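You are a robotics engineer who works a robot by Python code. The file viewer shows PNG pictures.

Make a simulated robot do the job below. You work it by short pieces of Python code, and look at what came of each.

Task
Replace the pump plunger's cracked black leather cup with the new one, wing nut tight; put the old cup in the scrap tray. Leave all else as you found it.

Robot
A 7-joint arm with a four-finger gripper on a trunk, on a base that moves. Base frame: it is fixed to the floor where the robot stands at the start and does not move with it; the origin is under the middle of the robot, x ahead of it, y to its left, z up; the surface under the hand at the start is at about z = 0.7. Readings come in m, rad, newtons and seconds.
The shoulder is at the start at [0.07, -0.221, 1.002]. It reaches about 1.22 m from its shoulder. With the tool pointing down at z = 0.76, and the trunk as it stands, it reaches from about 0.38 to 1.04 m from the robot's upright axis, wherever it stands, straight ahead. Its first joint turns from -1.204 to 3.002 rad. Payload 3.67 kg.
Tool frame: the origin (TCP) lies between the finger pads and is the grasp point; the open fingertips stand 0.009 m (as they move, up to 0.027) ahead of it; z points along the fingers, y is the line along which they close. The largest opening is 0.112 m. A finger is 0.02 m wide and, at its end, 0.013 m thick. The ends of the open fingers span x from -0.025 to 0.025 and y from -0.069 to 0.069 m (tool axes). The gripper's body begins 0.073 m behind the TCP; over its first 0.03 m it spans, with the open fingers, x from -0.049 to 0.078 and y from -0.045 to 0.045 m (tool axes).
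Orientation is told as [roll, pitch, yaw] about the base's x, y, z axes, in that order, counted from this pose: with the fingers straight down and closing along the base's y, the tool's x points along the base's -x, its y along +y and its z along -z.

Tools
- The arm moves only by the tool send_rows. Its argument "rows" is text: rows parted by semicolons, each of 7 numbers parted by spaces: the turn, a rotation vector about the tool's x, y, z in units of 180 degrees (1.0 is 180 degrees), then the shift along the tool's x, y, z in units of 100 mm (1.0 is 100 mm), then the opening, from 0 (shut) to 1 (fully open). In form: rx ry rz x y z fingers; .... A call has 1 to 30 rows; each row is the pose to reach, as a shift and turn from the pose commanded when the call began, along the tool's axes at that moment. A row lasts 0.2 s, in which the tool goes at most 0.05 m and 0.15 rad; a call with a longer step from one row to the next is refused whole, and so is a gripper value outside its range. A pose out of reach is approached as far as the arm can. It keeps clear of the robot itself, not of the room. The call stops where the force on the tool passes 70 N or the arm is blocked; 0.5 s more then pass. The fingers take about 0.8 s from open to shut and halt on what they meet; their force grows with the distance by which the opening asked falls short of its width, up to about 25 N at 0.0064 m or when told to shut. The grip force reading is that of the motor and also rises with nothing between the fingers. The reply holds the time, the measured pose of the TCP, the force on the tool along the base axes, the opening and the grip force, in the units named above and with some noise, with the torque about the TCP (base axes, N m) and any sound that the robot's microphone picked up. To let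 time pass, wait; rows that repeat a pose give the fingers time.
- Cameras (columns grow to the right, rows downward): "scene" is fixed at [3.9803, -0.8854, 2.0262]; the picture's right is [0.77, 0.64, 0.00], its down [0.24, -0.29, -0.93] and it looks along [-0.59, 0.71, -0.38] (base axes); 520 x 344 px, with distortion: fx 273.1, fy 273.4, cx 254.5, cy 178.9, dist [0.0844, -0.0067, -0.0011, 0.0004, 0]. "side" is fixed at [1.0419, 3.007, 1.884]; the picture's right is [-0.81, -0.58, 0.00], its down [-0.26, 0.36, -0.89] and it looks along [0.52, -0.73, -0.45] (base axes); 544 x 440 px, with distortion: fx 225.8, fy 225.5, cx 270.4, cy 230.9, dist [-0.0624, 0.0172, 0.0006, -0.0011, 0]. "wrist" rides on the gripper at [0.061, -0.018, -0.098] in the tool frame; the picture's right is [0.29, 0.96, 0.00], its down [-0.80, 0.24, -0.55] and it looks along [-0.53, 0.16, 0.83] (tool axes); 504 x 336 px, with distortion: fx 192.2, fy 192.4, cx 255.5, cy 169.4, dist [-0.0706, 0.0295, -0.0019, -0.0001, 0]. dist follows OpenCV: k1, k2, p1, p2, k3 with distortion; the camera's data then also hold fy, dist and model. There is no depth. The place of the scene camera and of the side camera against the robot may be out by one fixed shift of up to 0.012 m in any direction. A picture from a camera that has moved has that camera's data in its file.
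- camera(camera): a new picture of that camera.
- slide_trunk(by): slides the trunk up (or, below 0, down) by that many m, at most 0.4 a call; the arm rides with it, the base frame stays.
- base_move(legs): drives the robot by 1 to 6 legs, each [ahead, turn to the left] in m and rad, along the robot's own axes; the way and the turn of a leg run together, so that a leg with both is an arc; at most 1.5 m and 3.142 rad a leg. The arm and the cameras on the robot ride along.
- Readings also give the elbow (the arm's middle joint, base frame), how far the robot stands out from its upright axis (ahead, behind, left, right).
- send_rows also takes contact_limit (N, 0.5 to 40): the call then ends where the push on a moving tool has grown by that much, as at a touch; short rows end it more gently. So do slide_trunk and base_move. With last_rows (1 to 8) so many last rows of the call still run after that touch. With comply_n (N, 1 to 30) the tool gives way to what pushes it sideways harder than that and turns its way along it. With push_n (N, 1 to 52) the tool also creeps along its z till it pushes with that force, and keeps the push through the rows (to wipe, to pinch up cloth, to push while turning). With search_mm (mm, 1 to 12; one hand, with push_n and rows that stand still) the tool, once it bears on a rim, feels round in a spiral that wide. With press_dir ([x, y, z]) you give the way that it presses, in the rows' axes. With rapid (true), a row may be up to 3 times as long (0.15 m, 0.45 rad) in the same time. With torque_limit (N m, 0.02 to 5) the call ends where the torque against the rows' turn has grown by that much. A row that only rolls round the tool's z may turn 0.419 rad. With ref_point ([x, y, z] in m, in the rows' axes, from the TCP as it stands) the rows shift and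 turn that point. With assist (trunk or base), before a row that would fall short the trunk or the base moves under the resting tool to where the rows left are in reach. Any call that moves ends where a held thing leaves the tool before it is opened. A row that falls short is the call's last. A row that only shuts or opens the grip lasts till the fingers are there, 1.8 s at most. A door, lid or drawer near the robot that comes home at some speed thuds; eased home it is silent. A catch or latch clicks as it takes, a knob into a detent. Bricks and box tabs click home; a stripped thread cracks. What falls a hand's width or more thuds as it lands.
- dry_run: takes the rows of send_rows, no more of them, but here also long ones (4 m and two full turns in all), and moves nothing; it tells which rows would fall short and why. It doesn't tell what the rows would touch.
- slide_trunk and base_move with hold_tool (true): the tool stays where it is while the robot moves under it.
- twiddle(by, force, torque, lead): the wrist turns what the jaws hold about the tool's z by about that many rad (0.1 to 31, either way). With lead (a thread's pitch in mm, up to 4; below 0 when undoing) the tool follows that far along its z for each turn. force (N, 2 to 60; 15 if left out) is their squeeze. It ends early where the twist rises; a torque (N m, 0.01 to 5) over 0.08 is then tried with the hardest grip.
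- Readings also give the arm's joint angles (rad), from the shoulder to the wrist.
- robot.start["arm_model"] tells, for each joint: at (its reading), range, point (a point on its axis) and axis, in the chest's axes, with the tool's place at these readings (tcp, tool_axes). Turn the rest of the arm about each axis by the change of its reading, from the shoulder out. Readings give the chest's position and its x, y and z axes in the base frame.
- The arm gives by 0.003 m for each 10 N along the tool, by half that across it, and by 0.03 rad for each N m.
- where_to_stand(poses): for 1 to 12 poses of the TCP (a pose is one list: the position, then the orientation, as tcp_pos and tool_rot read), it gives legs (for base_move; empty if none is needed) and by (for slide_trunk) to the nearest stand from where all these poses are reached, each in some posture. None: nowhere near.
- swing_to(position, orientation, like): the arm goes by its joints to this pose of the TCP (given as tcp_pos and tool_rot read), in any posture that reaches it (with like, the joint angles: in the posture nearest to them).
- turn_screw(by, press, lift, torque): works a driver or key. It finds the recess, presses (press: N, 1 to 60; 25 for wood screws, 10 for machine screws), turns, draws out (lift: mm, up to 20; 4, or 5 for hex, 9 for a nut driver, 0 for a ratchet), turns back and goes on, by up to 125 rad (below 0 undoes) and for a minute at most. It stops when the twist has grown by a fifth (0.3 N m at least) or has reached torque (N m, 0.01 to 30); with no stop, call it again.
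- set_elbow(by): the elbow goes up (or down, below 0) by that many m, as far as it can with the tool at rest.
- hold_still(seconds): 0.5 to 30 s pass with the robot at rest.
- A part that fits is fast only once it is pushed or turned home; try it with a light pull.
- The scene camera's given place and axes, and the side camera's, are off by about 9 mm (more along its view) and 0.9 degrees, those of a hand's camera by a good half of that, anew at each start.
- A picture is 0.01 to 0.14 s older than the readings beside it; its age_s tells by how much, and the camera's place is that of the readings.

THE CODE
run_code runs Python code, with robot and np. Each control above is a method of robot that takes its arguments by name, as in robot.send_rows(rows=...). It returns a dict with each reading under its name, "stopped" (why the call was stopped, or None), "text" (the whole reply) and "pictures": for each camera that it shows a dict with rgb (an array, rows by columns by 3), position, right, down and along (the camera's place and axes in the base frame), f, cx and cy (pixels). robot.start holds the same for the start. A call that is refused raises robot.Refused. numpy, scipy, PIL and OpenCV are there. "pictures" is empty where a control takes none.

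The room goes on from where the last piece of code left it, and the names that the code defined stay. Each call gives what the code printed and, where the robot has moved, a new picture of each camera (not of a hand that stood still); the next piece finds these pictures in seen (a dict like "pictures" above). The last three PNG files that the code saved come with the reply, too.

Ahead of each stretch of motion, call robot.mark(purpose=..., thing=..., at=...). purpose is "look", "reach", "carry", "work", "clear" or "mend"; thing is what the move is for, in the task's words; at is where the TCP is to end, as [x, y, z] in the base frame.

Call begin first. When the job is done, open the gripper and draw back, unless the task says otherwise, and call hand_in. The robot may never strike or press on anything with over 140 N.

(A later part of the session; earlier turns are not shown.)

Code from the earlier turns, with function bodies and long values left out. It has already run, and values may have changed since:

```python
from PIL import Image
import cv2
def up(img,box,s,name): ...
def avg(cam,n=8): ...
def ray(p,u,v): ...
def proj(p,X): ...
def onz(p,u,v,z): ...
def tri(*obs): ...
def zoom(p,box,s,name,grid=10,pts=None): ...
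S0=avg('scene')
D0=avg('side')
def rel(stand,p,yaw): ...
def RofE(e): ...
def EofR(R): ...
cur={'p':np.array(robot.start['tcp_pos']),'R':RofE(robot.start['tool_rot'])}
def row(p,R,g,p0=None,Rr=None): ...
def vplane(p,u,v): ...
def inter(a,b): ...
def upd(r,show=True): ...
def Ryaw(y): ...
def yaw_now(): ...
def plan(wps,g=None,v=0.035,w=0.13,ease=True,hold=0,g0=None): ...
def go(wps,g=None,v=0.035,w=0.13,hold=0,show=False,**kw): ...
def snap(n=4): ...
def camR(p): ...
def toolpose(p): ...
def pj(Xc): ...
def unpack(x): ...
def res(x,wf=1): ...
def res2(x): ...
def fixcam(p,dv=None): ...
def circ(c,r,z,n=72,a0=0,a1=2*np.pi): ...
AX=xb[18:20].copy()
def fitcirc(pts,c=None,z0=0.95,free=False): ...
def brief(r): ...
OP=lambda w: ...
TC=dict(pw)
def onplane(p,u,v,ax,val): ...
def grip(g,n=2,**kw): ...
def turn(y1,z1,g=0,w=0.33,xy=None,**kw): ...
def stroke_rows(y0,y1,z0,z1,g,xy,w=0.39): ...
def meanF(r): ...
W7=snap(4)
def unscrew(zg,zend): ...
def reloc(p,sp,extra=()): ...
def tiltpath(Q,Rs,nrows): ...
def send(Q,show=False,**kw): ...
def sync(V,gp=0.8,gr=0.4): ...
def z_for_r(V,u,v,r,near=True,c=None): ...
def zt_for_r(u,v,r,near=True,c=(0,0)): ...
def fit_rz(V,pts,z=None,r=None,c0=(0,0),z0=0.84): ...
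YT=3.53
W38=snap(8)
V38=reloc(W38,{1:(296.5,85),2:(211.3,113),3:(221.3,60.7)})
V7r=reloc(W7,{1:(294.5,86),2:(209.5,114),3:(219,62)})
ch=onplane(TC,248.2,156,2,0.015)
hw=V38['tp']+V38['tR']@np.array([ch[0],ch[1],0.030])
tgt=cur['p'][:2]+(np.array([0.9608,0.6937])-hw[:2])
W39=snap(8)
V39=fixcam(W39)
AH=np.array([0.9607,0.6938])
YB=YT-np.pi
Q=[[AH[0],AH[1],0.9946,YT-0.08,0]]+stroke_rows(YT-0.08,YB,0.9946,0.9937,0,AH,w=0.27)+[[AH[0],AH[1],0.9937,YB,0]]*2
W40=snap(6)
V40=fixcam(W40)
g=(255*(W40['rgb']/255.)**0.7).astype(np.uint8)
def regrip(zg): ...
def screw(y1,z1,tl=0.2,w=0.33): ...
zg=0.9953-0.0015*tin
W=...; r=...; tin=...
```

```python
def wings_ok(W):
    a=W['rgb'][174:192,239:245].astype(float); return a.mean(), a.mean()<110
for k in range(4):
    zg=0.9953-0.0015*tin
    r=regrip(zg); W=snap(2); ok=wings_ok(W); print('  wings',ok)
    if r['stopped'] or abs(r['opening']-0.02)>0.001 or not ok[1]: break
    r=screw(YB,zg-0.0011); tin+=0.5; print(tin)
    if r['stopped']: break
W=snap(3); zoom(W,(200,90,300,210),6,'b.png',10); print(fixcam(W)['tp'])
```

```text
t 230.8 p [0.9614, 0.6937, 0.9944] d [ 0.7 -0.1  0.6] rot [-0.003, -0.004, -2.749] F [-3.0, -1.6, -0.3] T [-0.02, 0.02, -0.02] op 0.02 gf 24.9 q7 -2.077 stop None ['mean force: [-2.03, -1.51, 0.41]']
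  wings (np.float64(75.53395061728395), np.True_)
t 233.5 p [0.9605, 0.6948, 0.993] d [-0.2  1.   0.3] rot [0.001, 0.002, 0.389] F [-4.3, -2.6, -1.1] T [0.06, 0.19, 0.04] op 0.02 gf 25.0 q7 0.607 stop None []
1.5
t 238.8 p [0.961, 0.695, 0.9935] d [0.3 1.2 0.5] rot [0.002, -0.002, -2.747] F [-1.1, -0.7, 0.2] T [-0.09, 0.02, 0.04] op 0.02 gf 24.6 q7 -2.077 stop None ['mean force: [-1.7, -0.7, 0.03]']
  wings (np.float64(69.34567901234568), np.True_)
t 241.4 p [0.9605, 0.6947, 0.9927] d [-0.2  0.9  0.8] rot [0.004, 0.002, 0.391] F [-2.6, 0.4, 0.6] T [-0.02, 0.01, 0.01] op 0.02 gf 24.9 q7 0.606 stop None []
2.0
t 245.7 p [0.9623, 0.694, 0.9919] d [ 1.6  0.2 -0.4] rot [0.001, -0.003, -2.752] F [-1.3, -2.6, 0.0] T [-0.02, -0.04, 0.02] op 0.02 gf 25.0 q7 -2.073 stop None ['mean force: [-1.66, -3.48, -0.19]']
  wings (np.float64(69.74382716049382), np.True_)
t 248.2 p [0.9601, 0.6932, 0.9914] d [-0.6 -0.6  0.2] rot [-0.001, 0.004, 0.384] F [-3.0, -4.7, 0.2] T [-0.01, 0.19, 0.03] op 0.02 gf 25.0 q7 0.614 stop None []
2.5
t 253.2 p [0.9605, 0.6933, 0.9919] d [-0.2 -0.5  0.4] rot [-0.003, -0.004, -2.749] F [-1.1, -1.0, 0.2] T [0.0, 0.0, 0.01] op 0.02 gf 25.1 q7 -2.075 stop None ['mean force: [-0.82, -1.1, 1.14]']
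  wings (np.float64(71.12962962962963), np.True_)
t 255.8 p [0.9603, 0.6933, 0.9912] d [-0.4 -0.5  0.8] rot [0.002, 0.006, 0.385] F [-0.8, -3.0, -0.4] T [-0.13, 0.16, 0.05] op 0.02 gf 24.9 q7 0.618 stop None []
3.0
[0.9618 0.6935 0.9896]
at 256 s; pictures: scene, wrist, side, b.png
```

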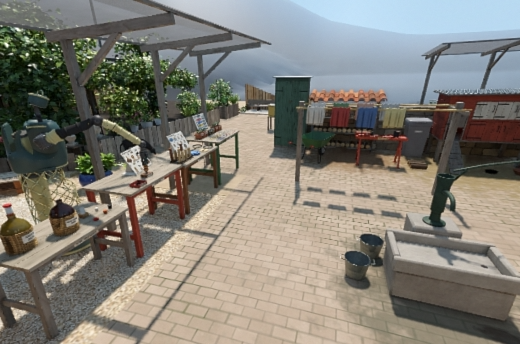

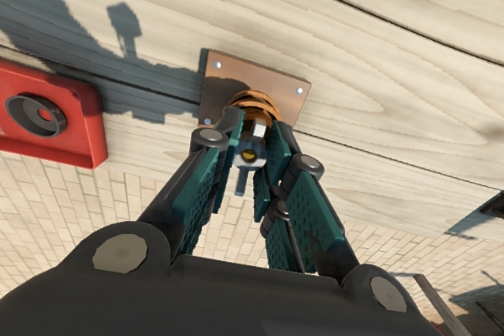

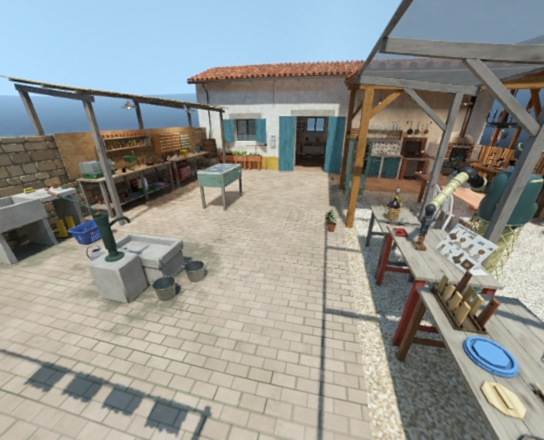

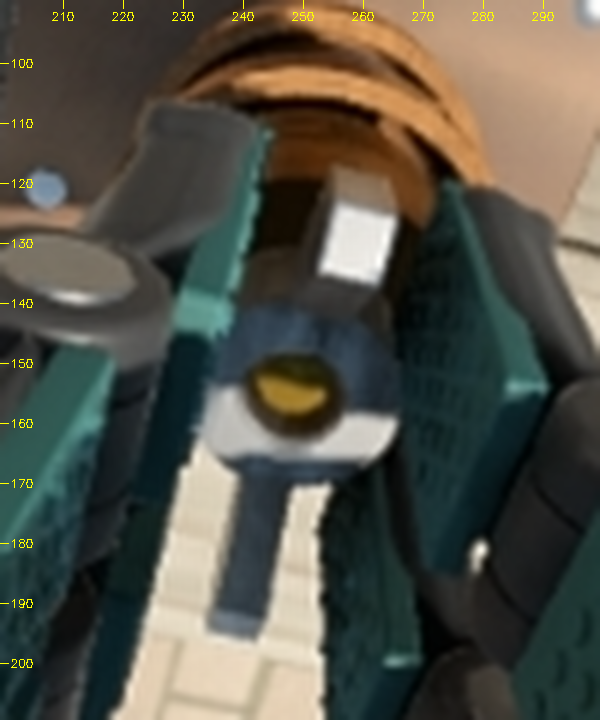

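```python
AH=np.array([0.9605,0.6935])
for k in range(3):
    zg=max(0.9953-0.0015*tin,0.9892)
    r=regrip(zg); W=snap(2); ok=wings_ok(W); print('  wings',ok)
    if r['stopped'] or abs(r['opening']-0.02)>0.001 or not ok[1]: break
    r=screw(YB,zg-0.0009,w=0.33 if tin<3.4 else 0.2); tin+=(YT-cur['yaw'])/(2*np.pi); print(tin)
    if r['stopped']: break
print(r['text'])
W=snap(3); zoom(W,(200,90,300,210),6,'b.png',10); print(fixcam(W)['tp'])
```

```text
t 260.0 p [0.9605, 0.6948, 0.9901] d [ 0.   1.3 -0.7] rot [0.0, -0.004, -2.747] F [-2.2, -2.6, 1.4] T [0.0, 0.06, 0.01] op 0.02 gf 24.3 q7 -2.073 stop None ['mean force: [-1.95, -1.45, 0.73]']
  wings (np.float64(71.95370370370371), np.True_)
t 262.6 p [0.9601, 0.6945, 0.9907] d [-0.4  1.   0.8] rot [0.001, 0.003, 0.387] F [0.8, 1.2, 0.5] T [0.22, 0.07, 0.06] op 0.02 gf 25.1 q7 0.614 stop None []
3.5
t 266.8 p [0.9615, 0.6938, 0.9899] d [ 1.   0.3 -0.1] rot [0.004, 0.005, -2.748] F [-0.4, 1.0, 0.3] T [-0.02, 0.01, -0.01] op 0.02 gf 24.8 q7 -2.066 stop None ['mean force: [0.25, 0.95, 0.32]']
  wings (np.float64(66.00925925925925), np.True_)
t 270.7 p [0.9611, 0.6933, 0.9889] d [ 0.6 -0.2 -0.2] rot [-0.001, -0.001, 0.393] F [0.7, -2.1, -0.6] T [0.07, -0.09, 0.07] op 0.02 gf 24.9 q7 0.614 stop None []
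4.0
t 275.3 p [0.9601, 0.6956, 0.9893] d [-0.4  2.1  0. ] rot [0.002, -0.002, -2.75] F [-1.3, 0.1, 0.1] T [0.01, 0.0, 0.02] op 0.02 gf 25.0 q7 -2.068 stop None ['mean force: [-1.54, -0.26, 0.35]']
  wings (np.float64(69.00925925925925), np.True_)
t 276.4 p [0.9603, 0.6957, 0.9893] d [0. 0. 0.] rot [0.0, 0.001, -2.971] F [-1.3, 0.4, 1.1] T [0.04, 0.01, -0.13] op 0.02 gf 24.6 q7 -1.868 stop stopped in row 3: the torque grew by the amount asked; the commanded pose is now the measured one []
4.034666285040411
clock: 276.4
tcp_pos: [0.9603, 0.6957, 0.9893]
tool_rot: [0.0, 0.001, -2.971]
contact_force: [-1.3, 0.4, 1.1]
torque: [0.04, 0.01, -0.13]
opening: 0.02
gripper_force: 24.6
joint angles: [1.944, 0.302, 0.429, 1.145, -0.642, -0.944, -1.868]
elbow: [0.8863, 0.2936, 1.4707]
joints allow a turn about the tool's z of: [5.76, -1.222]
trunk travel left (down, up): [-0.766, 0.074]
robot x, y, heading: [0.3342, -0.0568, 1.147]
stands out: [1.017, 0.28, 0.3, 0.45]
chest position: [0.3339, -0.0574, 1.3182]
chest axes: [[0.4113, 0.9115, -0.0003], [-0.9115, 0.4113, 0.0007], [0.0008, 0.0, 1.0]]
stops so far: 1, the hardest at 80 N
stopped in row 3: the torque grew by the amount asked; the commanded pose is now the measured one
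[0.9609 0.6949 0.9887]
at 276 s; pictures: scene, wrist, side, b.png
```

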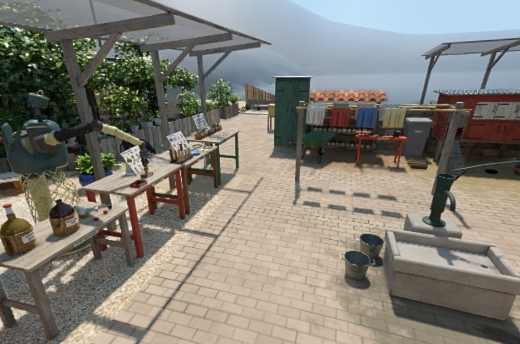

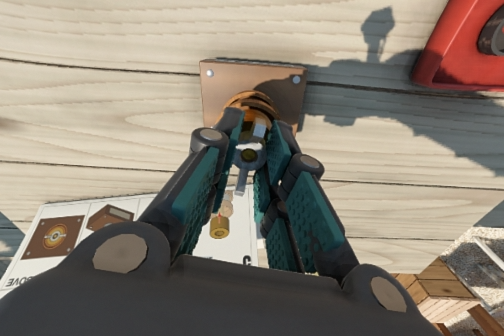

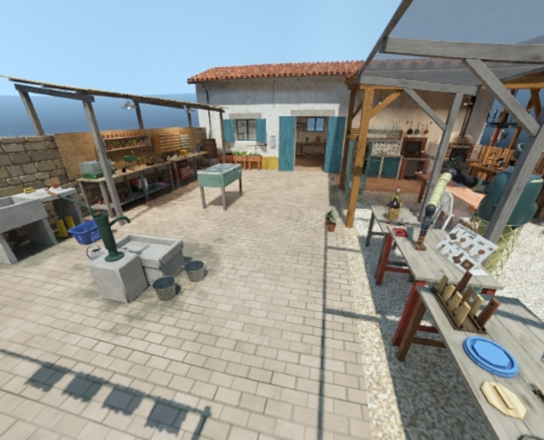

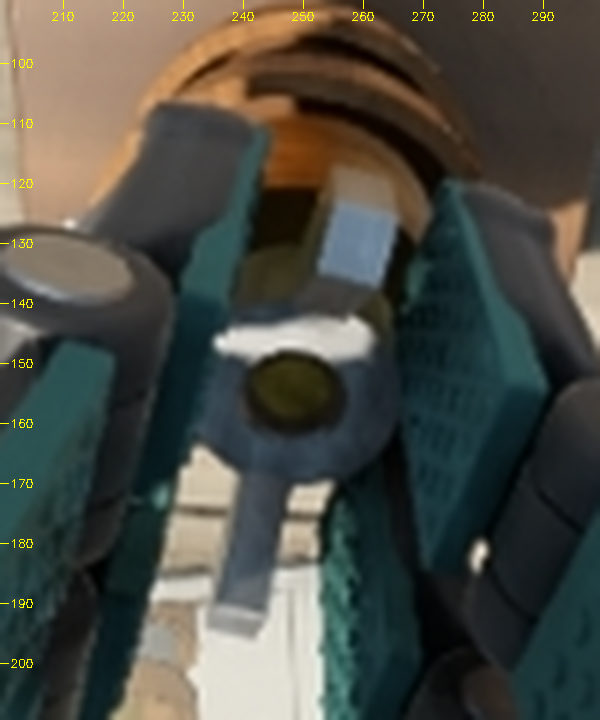

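```python
def wing_angle(W):
    V=fixcam(W); im=W['rgb'].astype(float).mean(2); us=[]
    for v in (180,184,188):
        seg=im[v,228:254]; us.append(seg)
    return np.round(np.mean(us,0)).astype(int)
cur['R']=Ryaw(cur['yaw']); cur['p']=np.array([0.9605,0.6950,0.989])
print(cur['yaw'],wing_angle(W))
for k in range(4):
    y=cur['yaw']; p=cur['p']
    r=send([[p[0],p[1],p[2],y-0.015,0],[p[0],p[1],p[2],y-0.03,0],[p[0],p[1],p[2],y-0.045,0]],torque_limit=0.5)
    W=snap(3); print(wing_angle(W))
    if r['stopped'] or r['torque'][2]>0.55: break
zoom(W,(200,90,300,210),6,'b.png',10)
```

```text
3.312185307179586 [174 170 170 167 164 160 165 158 133 105  92  92  91  88  83  81  84 104
 139 168 159 167 172 178 181 101]
t 277.4 p [0.9603, 0.6957, 0.9893] d [-0.2  0.7  0.3] rot [0.0, -0.002, -3.007] F [0.9, 2.4, 0.5] T [0.0, 0.01, 0.26] op 0.02 gf 24.7 q7 -1.836 stop None []
[181 180 180 178 177 177 178 167 137 106  95  96  95  94  92  92  98 113
 140 157 145 139 142 156 167  94]
t 278.1 p [0.9603, 0.6956, 0.9893] d [-0.2  0.6  0.3] rot [-0.002, -0.001, -3.047] F [1.2, 3.0, 0.5] T [0.02, -0.02, 0.32] op 0.02 gf 24.5 q7 -1.799 stop None []
[149 153 159 166 172 180 182 174 153 120 103 100 101 102 100  98  99 116
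 134 165 172 170 166 162 158  92]
t 279.0 p [0.9602, 0.6955, 0.9893] d [-0.3  0.5  0.3] rot [-0.005, -0.001, -3.097] F [1.8, 2.9, 0.0] T [0.04, -0.04, 0.3] op 0.02 gf 24.8 q7 -1.754 stop None []
[170 168 163 159 170 170 165 157 162 152 113  98 103 104 103 106 110 109
 131 155 180 179 177 176 182 106]
t 280.0 p [0.9603, 0.6957, 0.9893] d [-0.2  0.7  0.3] rot [0.001, -0.003, 3.144] F [-0.4, 2.2, 0.5] T [0.03, 0.04, 0.18] op 0.02 gf 24.6 q7 -1.716 stop None []
[179 179 182 180 179 177 175 171 165 174 163 127 105 104 106 110 113 115
 115 123 161 189 184 187 195 118]
at 280 s; pictures: scene, wrist, side, b.png
```

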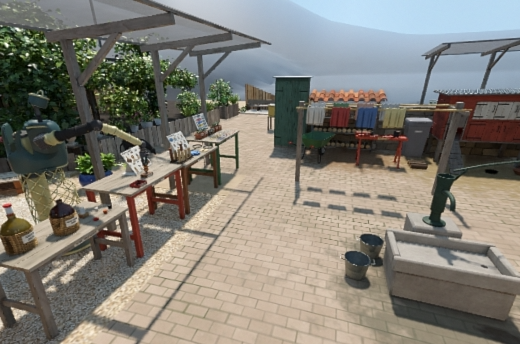

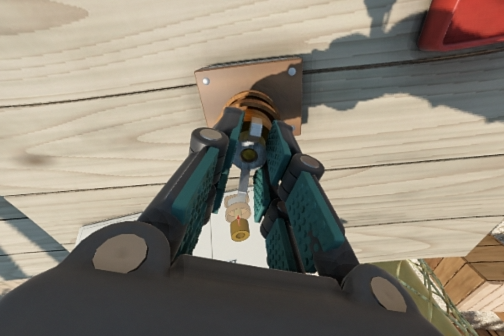

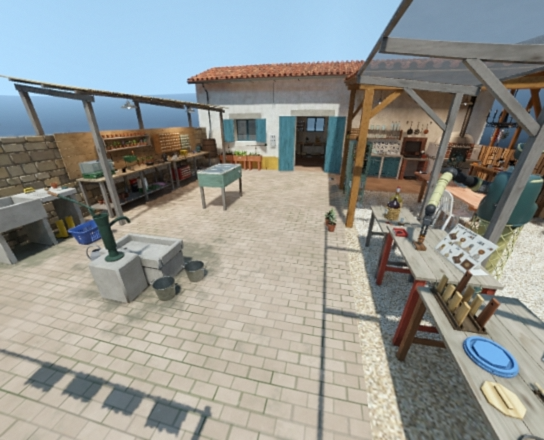

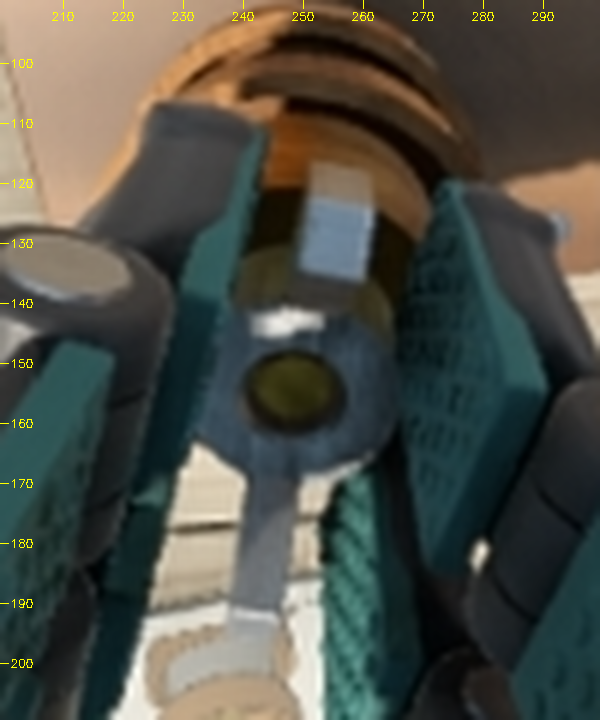

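```python
def nut_ang(a,b,yaw):
    wa=onplane(TC,*a,2,0.005); wb=onplane(TC,*b,2,0.001); return yaw-np.arctan2((wa-wb)[1],(wa-wb)[0])
print('at first stop',nut_ang((259.3,129.5),(238.3,191.5),3.312),'now',nut_ang((255.8,129),(241.8,192.5),3.144))
y=cur['yaw']; p=cur['p']
r=send([[p[0],p[1],p[2],y-a,0] for a in (0.04,0.08,0.115,0.145,0.17)],torque_limit=0.45)
W=snap(3); print(wing_angle(W)); zoom(W,(200,90,300,210),6,'a.png',10)
if not r['stopped']:
    for k in range(5):
        y=cur['yaw']
        r=send([[p[0],p[1],p[2],y-a,0] for a in (0.012,0.024,0.036)],torque_limit=0.45)
        W=snap(3); print(wing_angle(W))
        if r['stopped'] or r['torque'][2]>0.52: break
zoom(W,(200,90,300,210),6,'b.png',10); print(r['text'])
```

```text
at first stop 3.2936072843873916 now 3.226065842247673
t 281.4 p [0.9604, 0.6957, 0.9893] d [-0.1  0.7  0.3] rot [0.002, -0.004, 2.973] F [-0.7, -0.4, 1.0] T [0.03, 0.03, 0.38] op 0.0206 gf 24.8 q7 -1.571 stop None []
[171 176 179 187 191 193 194 194 191 184 177 167 165 162 109 109 113 115
 118 118 115 112 126 159 170 152]
t 282.1 p [0.9603, 0.6956, 0.9892] d [-0.2  0.6  0.2] rot [0.0, -0.002, 2.944] F [0.2, 3.2, 1.7] T [0.06, -0.05, 0.45] op 0.0206 gf 24.5 q7 -1.545 stop None []
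[171 161 162 165 170 177 185 193 198 200 202 201 198 194 157 115 117 120
 123 123 121 120 117 151 175 168]
t 282.9 p [0.9603, 0.6956, 0.9892] d [-0.2  0.6  0.2] rot [-0.003, -0.006, 2.913] F [0.3, 2.5, 2.4] T [0.03, -0.02, 0.44] op 0.0206 gf 24.8 q7 -1.515 stop None []
[201 198 192 187 176 165 155 154 154 159 168 179 183 189 192 135 111 114
 117 119 118 117 113 120 163 170]
t 283.7 p [0.9602, 0.6956, 0.9892] d [-0.3  0.6  0.2] rot [-0.002, 0.0, 2.878] F [0.5, 3.0, 0.2] T [0.05, -0.04, 0.45] op 0.021 gf 24.5 q7 -1.482 stop None []
[163 169 178 187 193 199 201 201 197 190 179 166 156 155 159 152 115 113
 117 118 119 120 119 115 122 134]
t 284.6 p [0.9604, 0.6956, 0.9892] d [-0.1  0.6  0.2] rot [-0.002, -0.002, 2.836] F [0.4, 1.4, 0.4] T [0.04, 0.04, 0.5] op 0.021 gf 25.0 q7 -1.45 stop None []
[203 195 175 153 154 157 166 178 189 198 200 200 194 182 174 159 133 110
 116 118 118 119 120 120 113  93]
t 285.5 p [0.9604, 0.6956, 0.9892] d [-0.1  0.6  0.2] rot [-0.003, -0.005, 2.804] F [-1.2, 0.0, 0.3] T [0.03, -0.07, 0.55] op 0.021 gf 24.8 q7 -1.421 stop None []
[204 206 207 208 208 203 185 161 158 161 170 181 192 200 205 204 169 120
 119 122 122 124 126 126 121 102]
clock: 285.5
tcp_pos: [0.9604, 0.6956, 0.9892]
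tool_rot: [-0.003, -0.005, 2.804]
contact_force: [-1.2, 0.0, 0.3]
torque: [0.03, -0.07, 0.55]
opening: 0.021
gripper_force: 24.8
joint angles: [1.965, 0.253, 0.333, 1.145, -0.515, -0.909, -1.421]
elbow: [0.8684, 0.3065, 1.4803]
joints allow a turn about the tool's z of: [5.236, -1.745]
trunk travel left (down, up): [-0.766, 0.074]
robot x, y, heading: [0.3342, -0.0568, 1.147]
stands out: [1.005, 0.28, 0.3, 0.422]
chest position: [0.3342, -0.0567, 1.3178]
chest axes: [[0.4113, 0.9115, -0.0001], [-0.9115, 0.4113, 0.0002], [0.0003, 0.0, 1.0]]
stops so far: 1, the hardest at 80 N
at 286 s; pictures: scene, wrist, side, a.png, b.png
```

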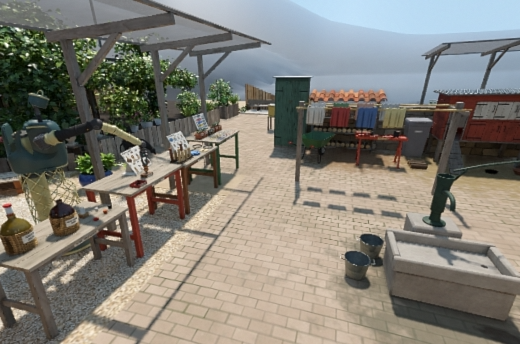

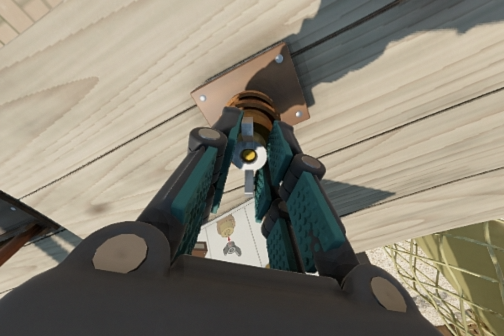

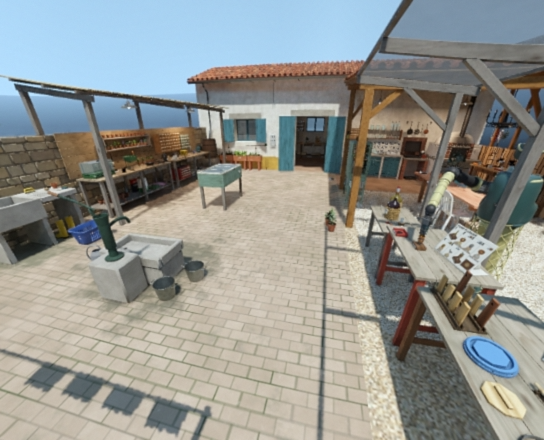

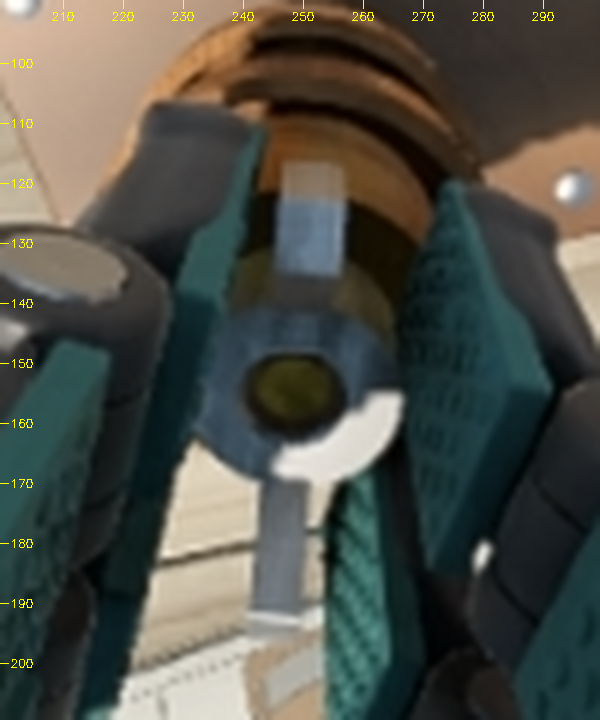

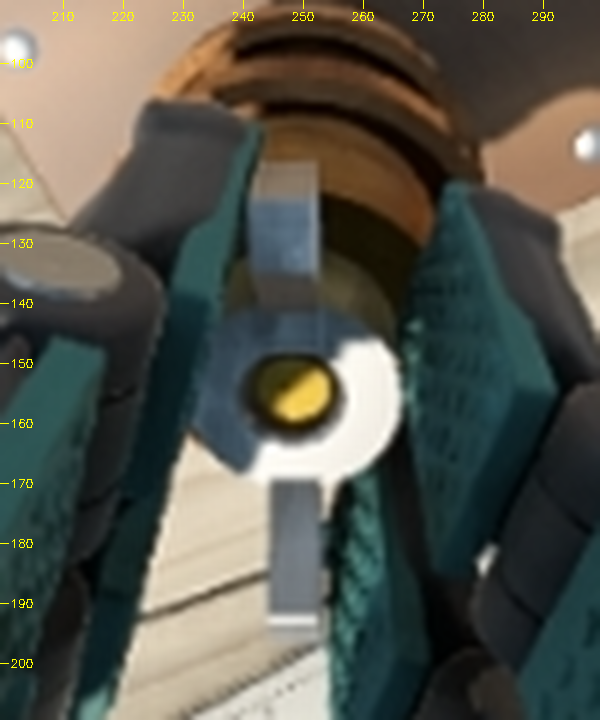

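```python
print('nut angle',nut_ang((246.8,129),(248.3,192.7),2.804))
robot.mark(purpose='clear',thing='wing nut',at=[0.985,0.56,1.07])
grip(OP(0.068),2)
p=cur['p']; y=cur['yaw']
go([(p[0],p[1],1.028,y,OP(0.08)),(0.968,0.655,1.06,y-0.3,OP(0.1)),(0.985,0.56,1.07,1.85,1.0)],v=0.032)
WE=snap(10); VE=fixcam(WE); print(VE['tp'])
zoom(WE,(0,0,504,336),2.6,'a.png',20)
c=proj(VE,[AX[0],AX[1],0.92])[0].astype(int)
zoom(WE,(c[0]-40,c[1]-55,c[0]+40,c[1]+55),10,'b.png',10,pts=np.vstack([proj(VE,circ(AX,0.0122,0.974,16)),proj(VE,circ(AX,0.0283,0.945,24)),proj(VE,circ(AX,0.0283,0.9115,24))]))
S1=avg('scene',6);D1=avg('side',6)
a=np.hstack([cv2.resize(im['rgb'][130:270,0:200],None,fx=3.2,fy=3.2,interpolation=cv2.INTER_CUBIC) for im in (S0,S1)])
b=np.hstack([cv2.resize(im['rgb'][180:320,344:544],None,fx=3.2,fy=3.2,interpolation=cv2.INTER_CUBIC) for im in (D0,D1)])
Image.fromarray(np.vstack([a,b])).save('c.png')
```

```text
nut angle 3.100944905245968
t 286.5 p [0.9606, 0.6957, 0.9889] d [ 0.1  0.7 -0.1] rot [0.0, -0.005, 2.783] F [-0.5, -0.4, -0.4] T [0.0, 0.01, -0.01] op 0.0676 gf 0.0 q7 -1.403 stop None ['mean force: [-0.51, 0.3, 0.39]']
t 289.0 p [0.9858, 0.5576, 1.0731] d [ 0.8 -2.4  3.1] rot [0.003, -0.003, 1.853] F [-0.4, -0.3, 0.0] T [0.0, -0.01, 0.0] op 0.1119 gf 0.1 q7 -0.642 stop None []
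[0.9877 0.5575 1.0703]
at 289 s; pictures: scene, wrist, side, a.png, b.png, c.png
```

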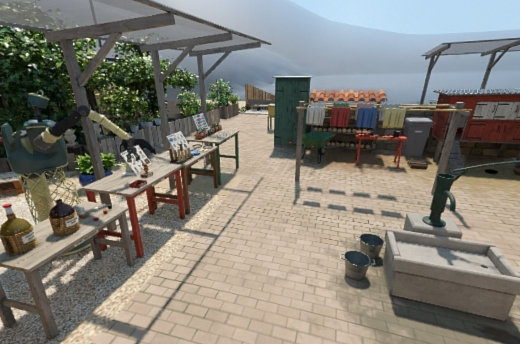

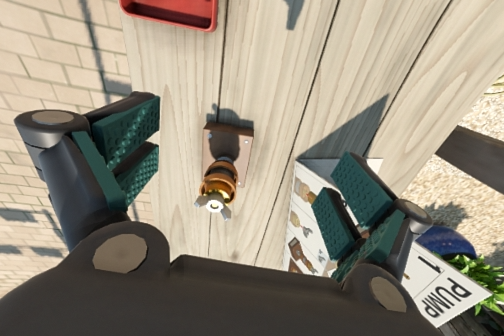

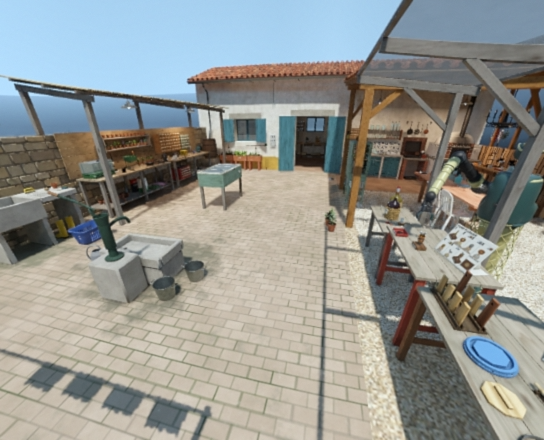

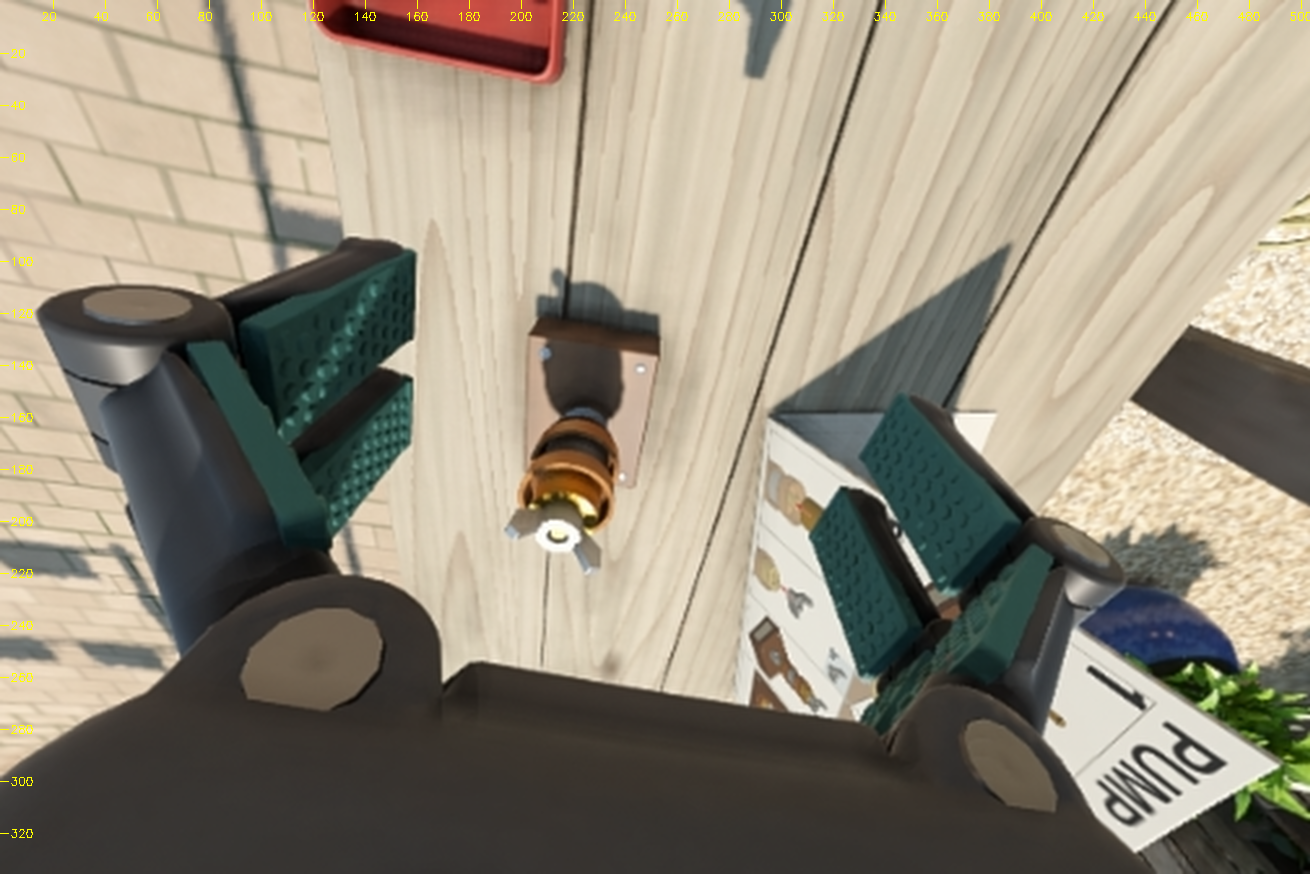

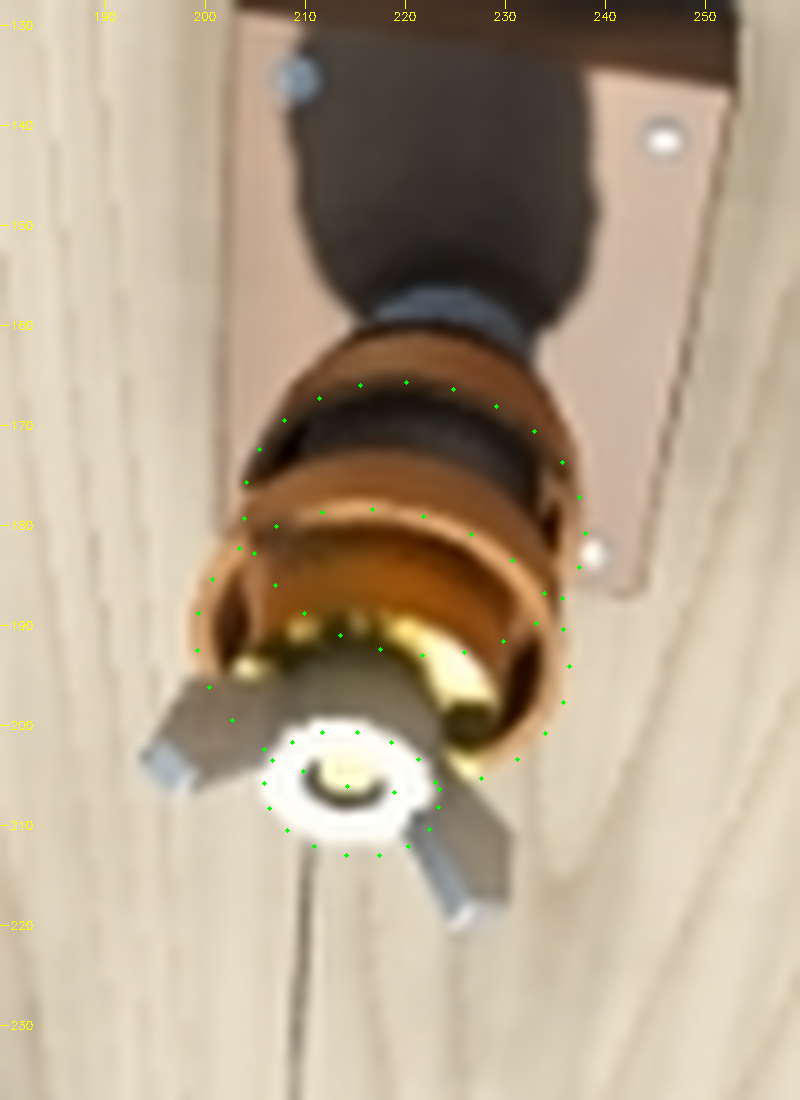

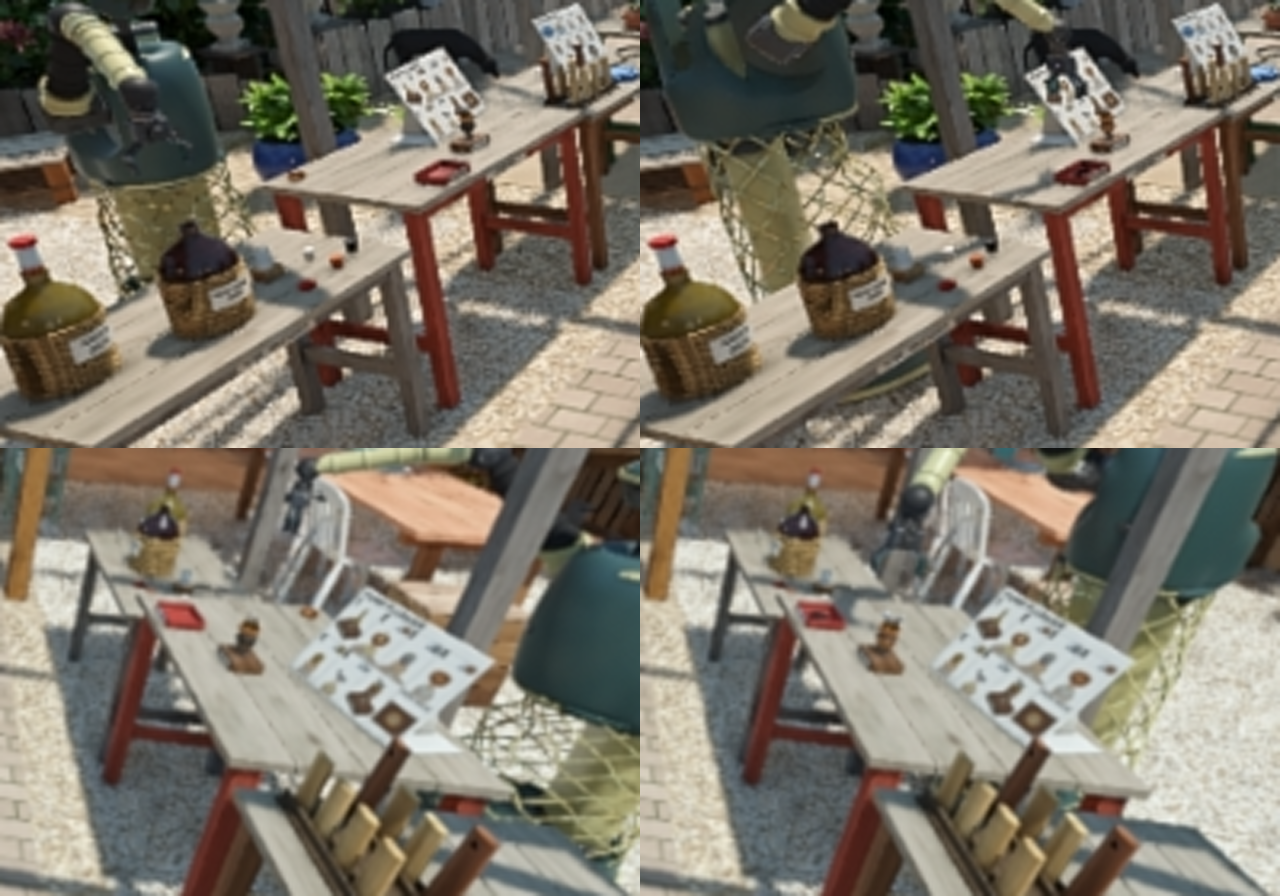

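Request:
hand_in()

```text
Handed in.
```

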